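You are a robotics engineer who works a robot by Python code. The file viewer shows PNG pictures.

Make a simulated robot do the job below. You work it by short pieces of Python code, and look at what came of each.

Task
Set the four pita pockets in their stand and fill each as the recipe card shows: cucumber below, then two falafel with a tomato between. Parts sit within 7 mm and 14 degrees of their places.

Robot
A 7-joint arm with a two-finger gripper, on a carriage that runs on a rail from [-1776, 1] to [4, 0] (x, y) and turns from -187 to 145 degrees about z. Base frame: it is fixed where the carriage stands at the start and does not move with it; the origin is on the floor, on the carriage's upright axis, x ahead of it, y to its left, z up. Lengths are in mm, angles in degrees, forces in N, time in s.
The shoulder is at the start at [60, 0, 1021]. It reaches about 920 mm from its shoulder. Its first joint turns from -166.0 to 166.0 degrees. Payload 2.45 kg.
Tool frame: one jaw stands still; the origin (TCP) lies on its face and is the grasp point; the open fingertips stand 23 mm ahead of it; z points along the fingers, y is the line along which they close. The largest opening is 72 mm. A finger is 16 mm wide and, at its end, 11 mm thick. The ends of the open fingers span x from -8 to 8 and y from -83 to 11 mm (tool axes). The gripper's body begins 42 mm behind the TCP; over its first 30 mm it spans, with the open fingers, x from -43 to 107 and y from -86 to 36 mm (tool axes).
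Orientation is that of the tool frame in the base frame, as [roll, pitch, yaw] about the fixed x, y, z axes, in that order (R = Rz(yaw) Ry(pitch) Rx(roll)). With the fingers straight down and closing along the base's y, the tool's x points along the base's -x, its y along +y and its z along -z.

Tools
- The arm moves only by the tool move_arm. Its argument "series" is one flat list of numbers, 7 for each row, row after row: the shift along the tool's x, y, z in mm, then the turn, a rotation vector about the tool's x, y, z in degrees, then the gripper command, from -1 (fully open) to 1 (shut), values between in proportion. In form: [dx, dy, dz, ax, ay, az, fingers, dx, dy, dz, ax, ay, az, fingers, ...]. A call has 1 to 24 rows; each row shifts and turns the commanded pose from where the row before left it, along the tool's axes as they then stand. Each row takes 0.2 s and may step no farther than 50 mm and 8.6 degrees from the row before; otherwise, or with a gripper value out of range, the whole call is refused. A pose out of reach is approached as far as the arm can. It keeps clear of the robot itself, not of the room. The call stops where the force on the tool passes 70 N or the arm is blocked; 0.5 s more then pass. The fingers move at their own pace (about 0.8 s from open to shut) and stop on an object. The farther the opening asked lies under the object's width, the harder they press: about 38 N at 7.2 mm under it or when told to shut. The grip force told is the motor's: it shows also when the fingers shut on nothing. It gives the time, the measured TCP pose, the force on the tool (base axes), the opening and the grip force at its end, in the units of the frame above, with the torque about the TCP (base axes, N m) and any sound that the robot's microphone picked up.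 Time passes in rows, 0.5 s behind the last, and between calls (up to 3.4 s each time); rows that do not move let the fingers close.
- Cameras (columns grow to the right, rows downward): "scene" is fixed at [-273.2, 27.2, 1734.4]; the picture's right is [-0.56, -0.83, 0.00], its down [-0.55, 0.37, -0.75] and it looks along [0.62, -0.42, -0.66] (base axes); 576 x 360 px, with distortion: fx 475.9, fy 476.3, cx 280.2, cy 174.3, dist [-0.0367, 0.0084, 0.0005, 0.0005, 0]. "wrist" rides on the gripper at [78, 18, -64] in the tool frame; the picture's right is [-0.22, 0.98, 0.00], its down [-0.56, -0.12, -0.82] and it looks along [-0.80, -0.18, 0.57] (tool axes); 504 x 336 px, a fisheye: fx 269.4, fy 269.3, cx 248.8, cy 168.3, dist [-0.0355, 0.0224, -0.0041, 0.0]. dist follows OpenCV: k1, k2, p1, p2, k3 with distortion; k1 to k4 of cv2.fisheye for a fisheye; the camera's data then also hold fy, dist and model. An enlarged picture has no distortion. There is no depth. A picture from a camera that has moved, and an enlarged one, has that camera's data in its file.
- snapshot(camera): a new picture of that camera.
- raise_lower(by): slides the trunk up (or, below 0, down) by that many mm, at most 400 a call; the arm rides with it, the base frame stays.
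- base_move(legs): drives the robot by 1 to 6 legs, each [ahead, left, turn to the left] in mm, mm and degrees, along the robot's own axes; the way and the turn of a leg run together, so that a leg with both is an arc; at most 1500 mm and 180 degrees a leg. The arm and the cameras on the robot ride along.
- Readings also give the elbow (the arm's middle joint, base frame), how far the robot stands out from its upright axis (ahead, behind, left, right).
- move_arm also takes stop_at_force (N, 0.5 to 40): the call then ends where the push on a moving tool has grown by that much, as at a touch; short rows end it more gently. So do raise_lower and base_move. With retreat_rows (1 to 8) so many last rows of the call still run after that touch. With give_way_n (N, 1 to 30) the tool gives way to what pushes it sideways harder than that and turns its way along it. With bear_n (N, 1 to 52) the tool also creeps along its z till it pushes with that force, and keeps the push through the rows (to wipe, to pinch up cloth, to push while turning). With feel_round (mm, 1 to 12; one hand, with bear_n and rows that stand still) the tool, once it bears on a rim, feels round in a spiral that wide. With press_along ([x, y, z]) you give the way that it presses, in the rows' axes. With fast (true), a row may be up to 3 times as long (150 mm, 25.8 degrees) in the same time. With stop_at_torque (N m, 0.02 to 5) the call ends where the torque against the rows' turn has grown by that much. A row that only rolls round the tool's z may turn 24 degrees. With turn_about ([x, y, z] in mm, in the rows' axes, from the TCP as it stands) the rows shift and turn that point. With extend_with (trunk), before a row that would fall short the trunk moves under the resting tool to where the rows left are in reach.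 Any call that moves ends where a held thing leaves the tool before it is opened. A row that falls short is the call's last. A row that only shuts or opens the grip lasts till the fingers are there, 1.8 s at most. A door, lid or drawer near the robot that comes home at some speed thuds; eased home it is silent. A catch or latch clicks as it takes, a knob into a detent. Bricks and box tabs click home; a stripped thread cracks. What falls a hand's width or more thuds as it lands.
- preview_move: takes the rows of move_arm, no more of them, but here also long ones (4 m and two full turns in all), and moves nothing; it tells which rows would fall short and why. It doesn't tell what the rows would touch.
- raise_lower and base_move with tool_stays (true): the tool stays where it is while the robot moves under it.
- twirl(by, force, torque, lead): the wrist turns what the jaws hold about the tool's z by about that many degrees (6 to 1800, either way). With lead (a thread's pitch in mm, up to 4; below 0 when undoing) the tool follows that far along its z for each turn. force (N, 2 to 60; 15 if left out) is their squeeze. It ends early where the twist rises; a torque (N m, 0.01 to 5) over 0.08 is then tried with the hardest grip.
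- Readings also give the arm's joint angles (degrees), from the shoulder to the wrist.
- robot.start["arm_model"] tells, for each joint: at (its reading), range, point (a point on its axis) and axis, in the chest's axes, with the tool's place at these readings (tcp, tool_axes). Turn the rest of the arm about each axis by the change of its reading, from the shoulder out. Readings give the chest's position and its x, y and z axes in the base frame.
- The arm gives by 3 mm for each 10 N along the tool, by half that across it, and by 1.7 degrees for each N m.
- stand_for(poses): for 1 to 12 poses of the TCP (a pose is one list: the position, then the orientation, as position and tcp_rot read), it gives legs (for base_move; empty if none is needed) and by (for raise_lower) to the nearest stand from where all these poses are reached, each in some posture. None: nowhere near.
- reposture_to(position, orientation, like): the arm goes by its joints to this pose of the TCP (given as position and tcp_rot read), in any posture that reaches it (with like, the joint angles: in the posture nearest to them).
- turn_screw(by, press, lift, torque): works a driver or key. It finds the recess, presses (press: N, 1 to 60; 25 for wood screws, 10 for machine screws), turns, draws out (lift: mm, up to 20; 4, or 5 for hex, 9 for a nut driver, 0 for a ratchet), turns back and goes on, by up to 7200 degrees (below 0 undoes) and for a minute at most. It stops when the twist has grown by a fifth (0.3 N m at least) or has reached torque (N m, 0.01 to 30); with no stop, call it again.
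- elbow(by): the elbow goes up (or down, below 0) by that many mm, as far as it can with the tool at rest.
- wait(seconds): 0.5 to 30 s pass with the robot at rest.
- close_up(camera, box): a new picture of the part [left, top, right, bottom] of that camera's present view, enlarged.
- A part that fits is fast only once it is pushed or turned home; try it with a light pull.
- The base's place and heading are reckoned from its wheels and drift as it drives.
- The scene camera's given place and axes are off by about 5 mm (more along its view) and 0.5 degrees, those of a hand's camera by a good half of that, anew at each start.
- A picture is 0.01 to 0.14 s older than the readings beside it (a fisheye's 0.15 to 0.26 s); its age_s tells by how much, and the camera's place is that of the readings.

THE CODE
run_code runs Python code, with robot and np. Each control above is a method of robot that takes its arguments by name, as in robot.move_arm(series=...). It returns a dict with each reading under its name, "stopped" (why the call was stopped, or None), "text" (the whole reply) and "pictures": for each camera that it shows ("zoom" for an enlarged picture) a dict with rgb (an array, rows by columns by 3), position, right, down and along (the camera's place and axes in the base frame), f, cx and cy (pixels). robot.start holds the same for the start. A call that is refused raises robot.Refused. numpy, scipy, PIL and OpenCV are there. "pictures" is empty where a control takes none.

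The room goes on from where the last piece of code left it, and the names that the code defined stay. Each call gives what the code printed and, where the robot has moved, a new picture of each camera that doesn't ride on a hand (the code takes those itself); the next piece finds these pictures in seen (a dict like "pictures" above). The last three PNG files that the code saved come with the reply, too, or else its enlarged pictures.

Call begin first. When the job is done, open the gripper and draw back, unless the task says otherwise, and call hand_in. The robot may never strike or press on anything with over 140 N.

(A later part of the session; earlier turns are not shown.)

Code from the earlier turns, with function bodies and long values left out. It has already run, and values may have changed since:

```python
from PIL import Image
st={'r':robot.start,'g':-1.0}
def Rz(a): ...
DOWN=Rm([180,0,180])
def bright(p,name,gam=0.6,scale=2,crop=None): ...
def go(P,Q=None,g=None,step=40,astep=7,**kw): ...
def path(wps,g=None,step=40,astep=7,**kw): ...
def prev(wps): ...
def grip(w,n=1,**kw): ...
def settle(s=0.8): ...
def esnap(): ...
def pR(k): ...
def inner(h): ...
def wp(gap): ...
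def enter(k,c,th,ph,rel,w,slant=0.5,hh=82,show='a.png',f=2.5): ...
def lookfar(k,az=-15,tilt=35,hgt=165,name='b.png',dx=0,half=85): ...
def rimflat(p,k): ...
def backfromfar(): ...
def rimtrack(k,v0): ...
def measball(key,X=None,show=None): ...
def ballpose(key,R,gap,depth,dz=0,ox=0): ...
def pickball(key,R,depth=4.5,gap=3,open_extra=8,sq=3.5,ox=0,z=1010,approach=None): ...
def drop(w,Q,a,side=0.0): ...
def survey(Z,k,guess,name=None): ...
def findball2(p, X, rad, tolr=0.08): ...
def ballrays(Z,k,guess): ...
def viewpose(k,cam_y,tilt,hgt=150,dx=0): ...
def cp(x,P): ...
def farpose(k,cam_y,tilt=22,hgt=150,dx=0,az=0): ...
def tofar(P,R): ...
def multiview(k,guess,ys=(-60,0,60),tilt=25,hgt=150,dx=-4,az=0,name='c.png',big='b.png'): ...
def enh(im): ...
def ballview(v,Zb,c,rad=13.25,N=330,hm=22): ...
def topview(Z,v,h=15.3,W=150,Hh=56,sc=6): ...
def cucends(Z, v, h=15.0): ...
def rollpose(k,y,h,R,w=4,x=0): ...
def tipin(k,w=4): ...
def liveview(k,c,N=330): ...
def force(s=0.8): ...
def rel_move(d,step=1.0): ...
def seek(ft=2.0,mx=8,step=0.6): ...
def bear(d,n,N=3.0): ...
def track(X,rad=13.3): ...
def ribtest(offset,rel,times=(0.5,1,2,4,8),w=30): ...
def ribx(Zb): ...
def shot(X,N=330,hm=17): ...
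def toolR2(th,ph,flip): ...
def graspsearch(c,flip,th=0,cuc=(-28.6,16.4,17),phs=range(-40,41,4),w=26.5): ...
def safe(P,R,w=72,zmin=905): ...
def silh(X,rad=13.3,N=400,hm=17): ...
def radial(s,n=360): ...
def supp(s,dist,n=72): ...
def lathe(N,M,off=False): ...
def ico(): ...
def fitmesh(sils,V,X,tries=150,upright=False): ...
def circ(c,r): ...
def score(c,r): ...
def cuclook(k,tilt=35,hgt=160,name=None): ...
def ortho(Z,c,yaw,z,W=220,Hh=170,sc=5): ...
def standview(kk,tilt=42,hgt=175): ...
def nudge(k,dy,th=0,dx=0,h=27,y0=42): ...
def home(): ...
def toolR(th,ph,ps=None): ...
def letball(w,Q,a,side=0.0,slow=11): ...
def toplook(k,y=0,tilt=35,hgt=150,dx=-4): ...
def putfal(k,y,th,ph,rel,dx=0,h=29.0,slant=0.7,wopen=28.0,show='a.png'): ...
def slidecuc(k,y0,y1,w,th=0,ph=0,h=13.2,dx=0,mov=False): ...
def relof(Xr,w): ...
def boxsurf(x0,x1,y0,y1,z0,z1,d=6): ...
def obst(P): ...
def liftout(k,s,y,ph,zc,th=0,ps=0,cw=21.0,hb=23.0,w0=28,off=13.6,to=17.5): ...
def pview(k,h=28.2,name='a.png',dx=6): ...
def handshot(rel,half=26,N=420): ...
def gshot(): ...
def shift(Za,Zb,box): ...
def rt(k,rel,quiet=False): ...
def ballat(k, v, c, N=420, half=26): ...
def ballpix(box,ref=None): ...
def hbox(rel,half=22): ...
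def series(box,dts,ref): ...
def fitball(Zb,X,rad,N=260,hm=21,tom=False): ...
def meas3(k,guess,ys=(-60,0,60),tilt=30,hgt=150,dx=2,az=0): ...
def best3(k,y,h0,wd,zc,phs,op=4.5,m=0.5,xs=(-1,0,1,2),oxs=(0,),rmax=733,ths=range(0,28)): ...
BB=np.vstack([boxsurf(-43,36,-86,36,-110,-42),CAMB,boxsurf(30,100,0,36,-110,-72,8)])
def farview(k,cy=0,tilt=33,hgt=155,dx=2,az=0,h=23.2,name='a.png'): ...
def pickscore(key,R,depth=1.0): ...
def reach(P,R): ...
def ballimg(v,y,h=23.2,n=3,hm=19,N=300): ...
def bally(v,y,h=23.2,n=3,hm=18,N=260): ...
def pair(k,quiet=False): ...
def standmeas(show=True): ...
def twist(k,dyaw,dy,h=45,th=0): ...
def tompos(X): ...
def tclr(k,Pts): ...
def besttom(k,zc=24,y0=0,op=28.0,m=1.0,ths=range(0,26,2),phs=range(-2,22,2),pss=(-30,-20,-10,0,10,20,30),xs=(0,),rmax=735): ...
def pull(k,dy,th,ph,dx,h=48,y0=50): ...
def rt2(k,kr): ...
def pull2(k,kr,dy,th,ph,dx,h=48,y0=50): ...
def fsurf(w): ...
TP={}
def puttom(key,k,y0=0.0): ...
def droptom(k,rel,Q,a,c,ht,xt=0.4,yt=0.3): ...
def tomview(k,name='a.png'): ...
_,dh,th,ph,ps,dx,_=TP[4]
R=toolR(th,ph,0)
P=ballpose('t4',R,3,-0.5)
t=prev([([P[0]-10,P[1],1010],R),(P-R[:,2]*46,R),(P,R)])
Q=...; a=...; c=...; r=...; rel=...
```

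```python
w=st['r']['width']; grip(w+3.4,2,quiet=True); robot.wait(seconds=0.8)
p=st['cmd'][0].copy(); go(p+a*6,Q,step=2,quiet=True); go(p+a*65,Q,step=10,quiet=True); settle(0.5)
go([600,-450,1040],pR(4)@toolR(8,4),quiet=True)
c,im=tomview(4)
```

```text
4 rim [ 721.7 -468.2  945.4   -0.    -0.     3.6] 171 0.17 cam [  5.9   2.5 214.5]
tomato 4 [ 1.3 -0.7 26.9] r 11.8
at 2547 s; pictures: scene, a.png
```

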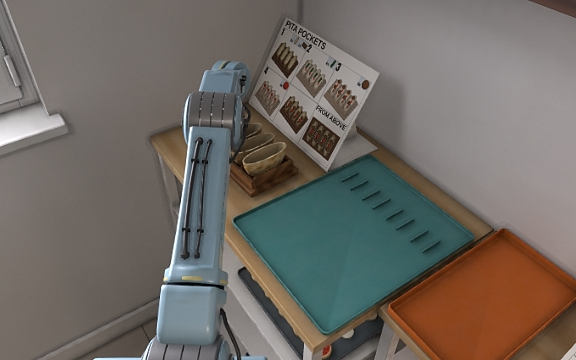

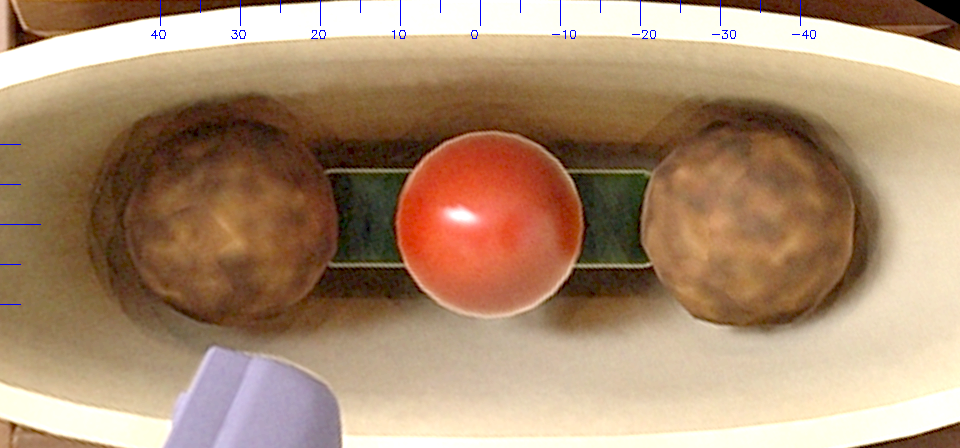

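```python
robot.wait(seconds=30); ims=[]
for k in (4,3,2,1):
    c,im=tomview(k,name=None); ims.append(im[60:390]); pair(k)
Image.fromarray(np.vstack(ims)).save('b.png')
SM,Z=standmeas()
```

```text
4 rim [ 721.7 -468.4  946.2   -0.    -0.     3.6] 171 0.18 cam [  5.9   2.7 213.6]
tomato 4 [ 1.4 -0.7 26.9] r 11.8
pita 4 near [ 0.2 31.5] far [ -0.2 -34. ] R 13.42 13.40 sum 65.49 rim [ 721.7 -468.3    3.6] cam [  5.3  -0.2 214.1]
3 rim [ 664.2 -473.6  945.4   -0.    -0.     4.6] 172 0.17 cam [  5.5   2.3 215.4]
tomato 3 [ 1.8  0.  26.9] r 11.5
pita 3 near [-0.1 33.1] far [ -0.1 -31.8] R 13.43 13.43 sum 64.84 rim [ 664.1 -473.7    4.6] cam [  5.8  -0.6 215.9]
2 rim [ 609.  -476.8  944.9   -0.    -0.     2.1] 174 0.17 cam [  6.3   1.7 214.4]
tomato 2 [ 1.6 -0.8 26.9] r 11.2
pita 2 near [-0.2 33.3] far [  0.4 -32.4] R 13.44 13.44 sum 65.71 rim [ 608.8 -476.8    2.1] cam [  6.7  -1.2 215. ]
1 rim [ 554.4 -479.9  945.    -0.    -0.     3.2] 172 0.17 cam [  5.6   1.4 215.6]
tomato 1 [ 1.8 -1.5 26.9] r 10.9
pita 1 near [-0.2 32. ] far [ -0.1 -32.7] R 13.47 13.49 sum 64.75 rim [ 554.3 -479.9    3.2] cam [  5.9  -1.5 216.1]
edge [70.8 71.  72.1]
1 x -0.3 y 0.8 yaw -0.2 173 0.25
2 x -1.3 y 0.0 yaw -1.2 186 0.18
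3 x -2.1 y -0.7 yaw 1.3 137 0.16
4 x -0.9 y 0.8 yaw 0.3 186 0.23
at 2606 s; pictures: scene, b.png, a.png
```

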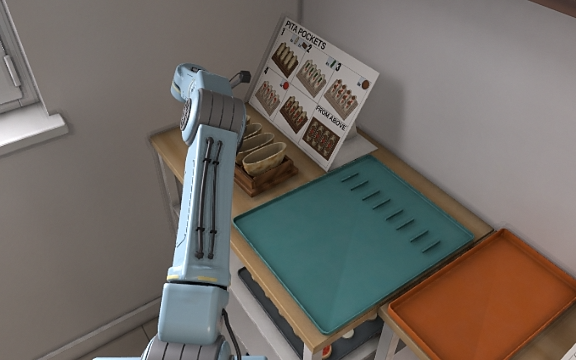

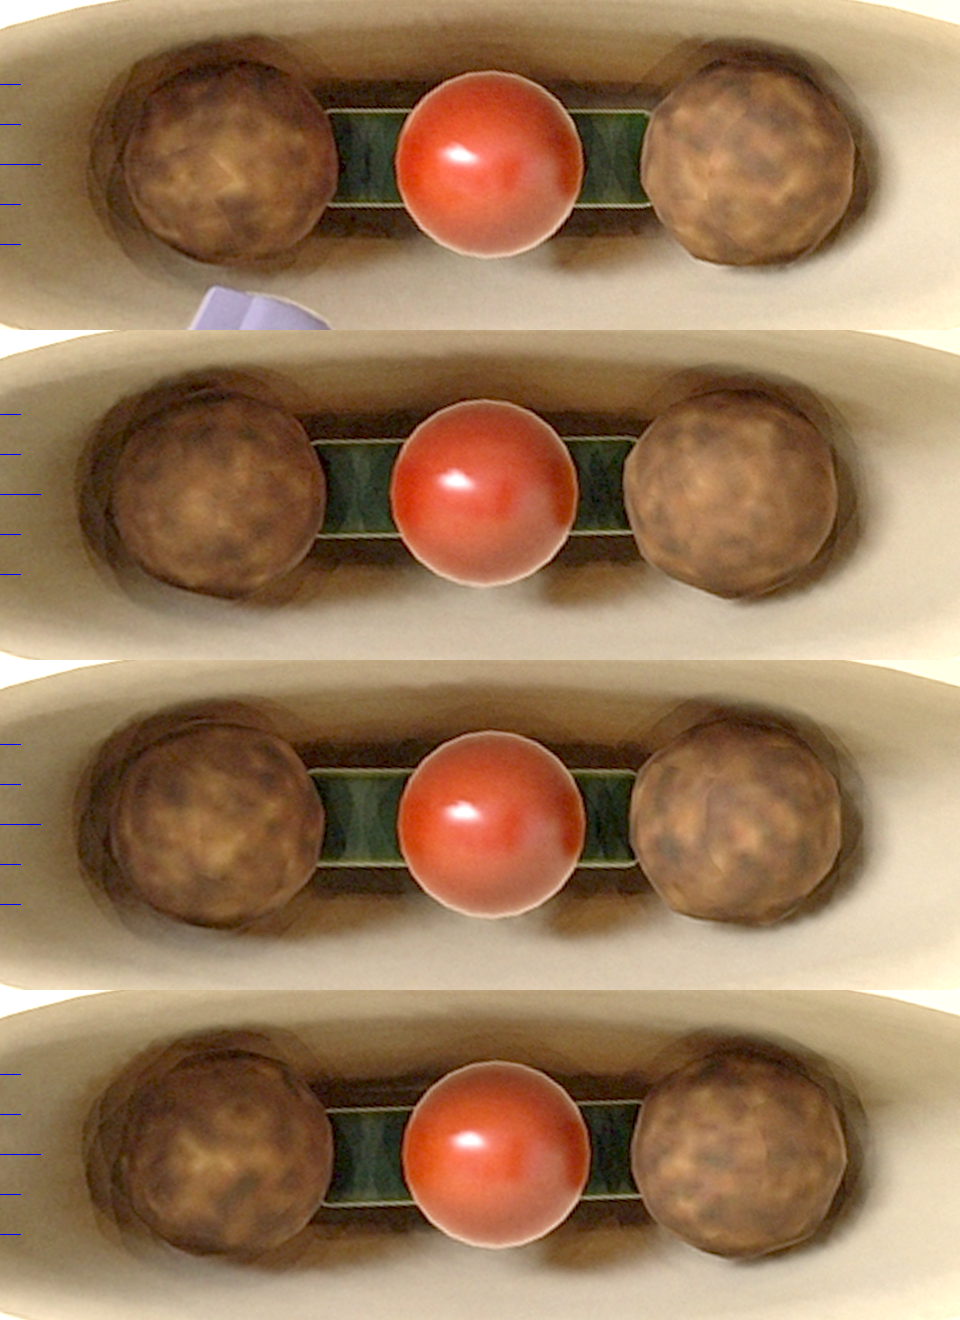

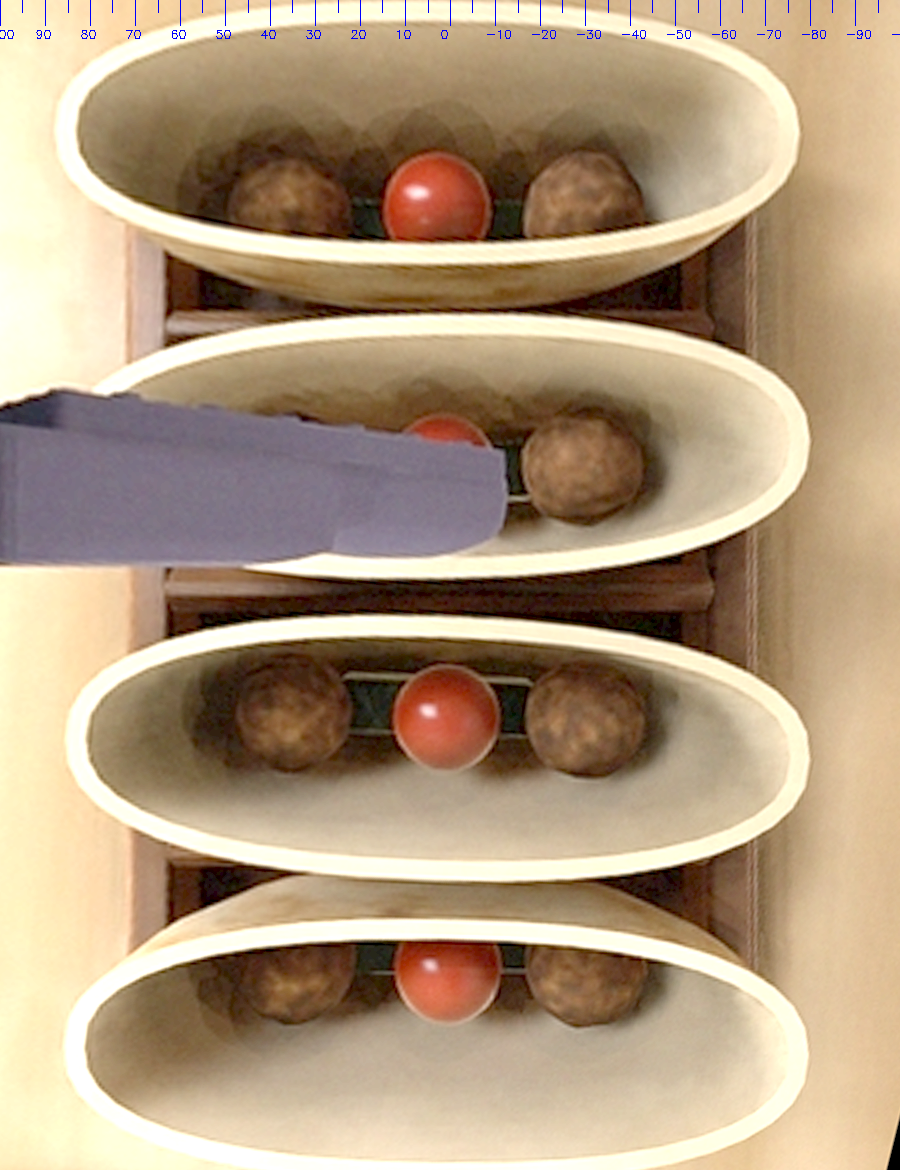

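```python
c_,Rc=st['cmd']
wps=[([c_[0]-60,c_[1]+20,max(c_[2],1080)],Rc),([450,-300,1130],Rz(20)@DOWN),([450,-150,1150],Rz(20)@DOWN)]
t=prev(wps); print(t); assert 'every row' in t
r=path(wps,g=-1,step=35); r=robot.wait(seconds=3); print(r['width'],r['mean force'])
Zs_=robot.close_up(camera='scene',box=[170,0,490,320])['pictures']['zoom']; Image.fromarray(Zs_['rgb']).resize((1000,1000),Image.BICUBIC).save('a.png')
```

```text
every row is in reach
cmd [ 450. -150. 1150.] read [451.3, -149.6, 1149.7] F [0.7, -0.6, -0.2] M [0.06, 0.01, 0.01] w 71.1 gf 0.1 q4 110.9
71.1 [0.12, -0.07, -0.04]
at 2613 s; pictures: scene, a.png
```

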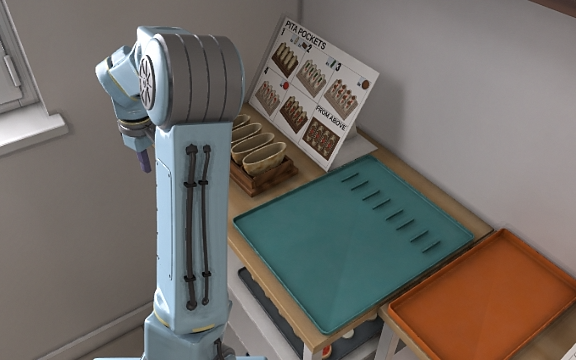

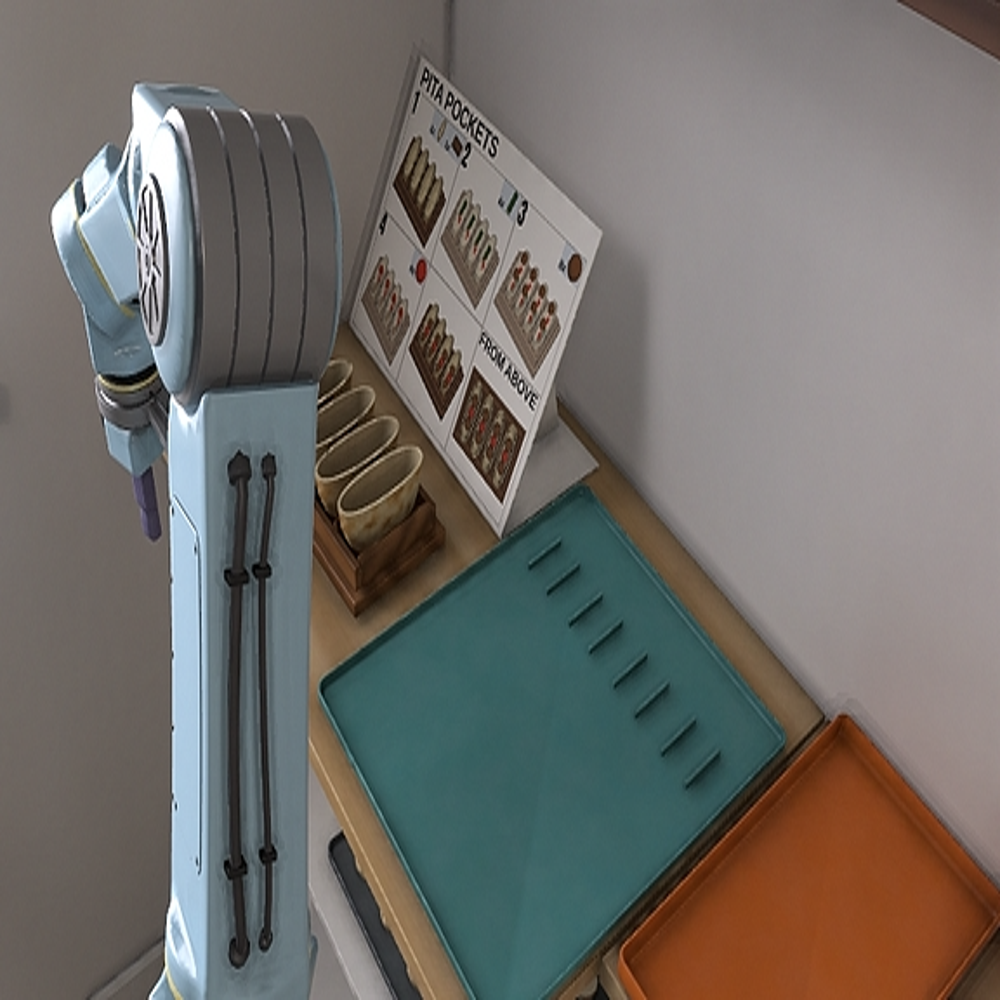

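Request:
hand_in()

```text
Handed in.
```

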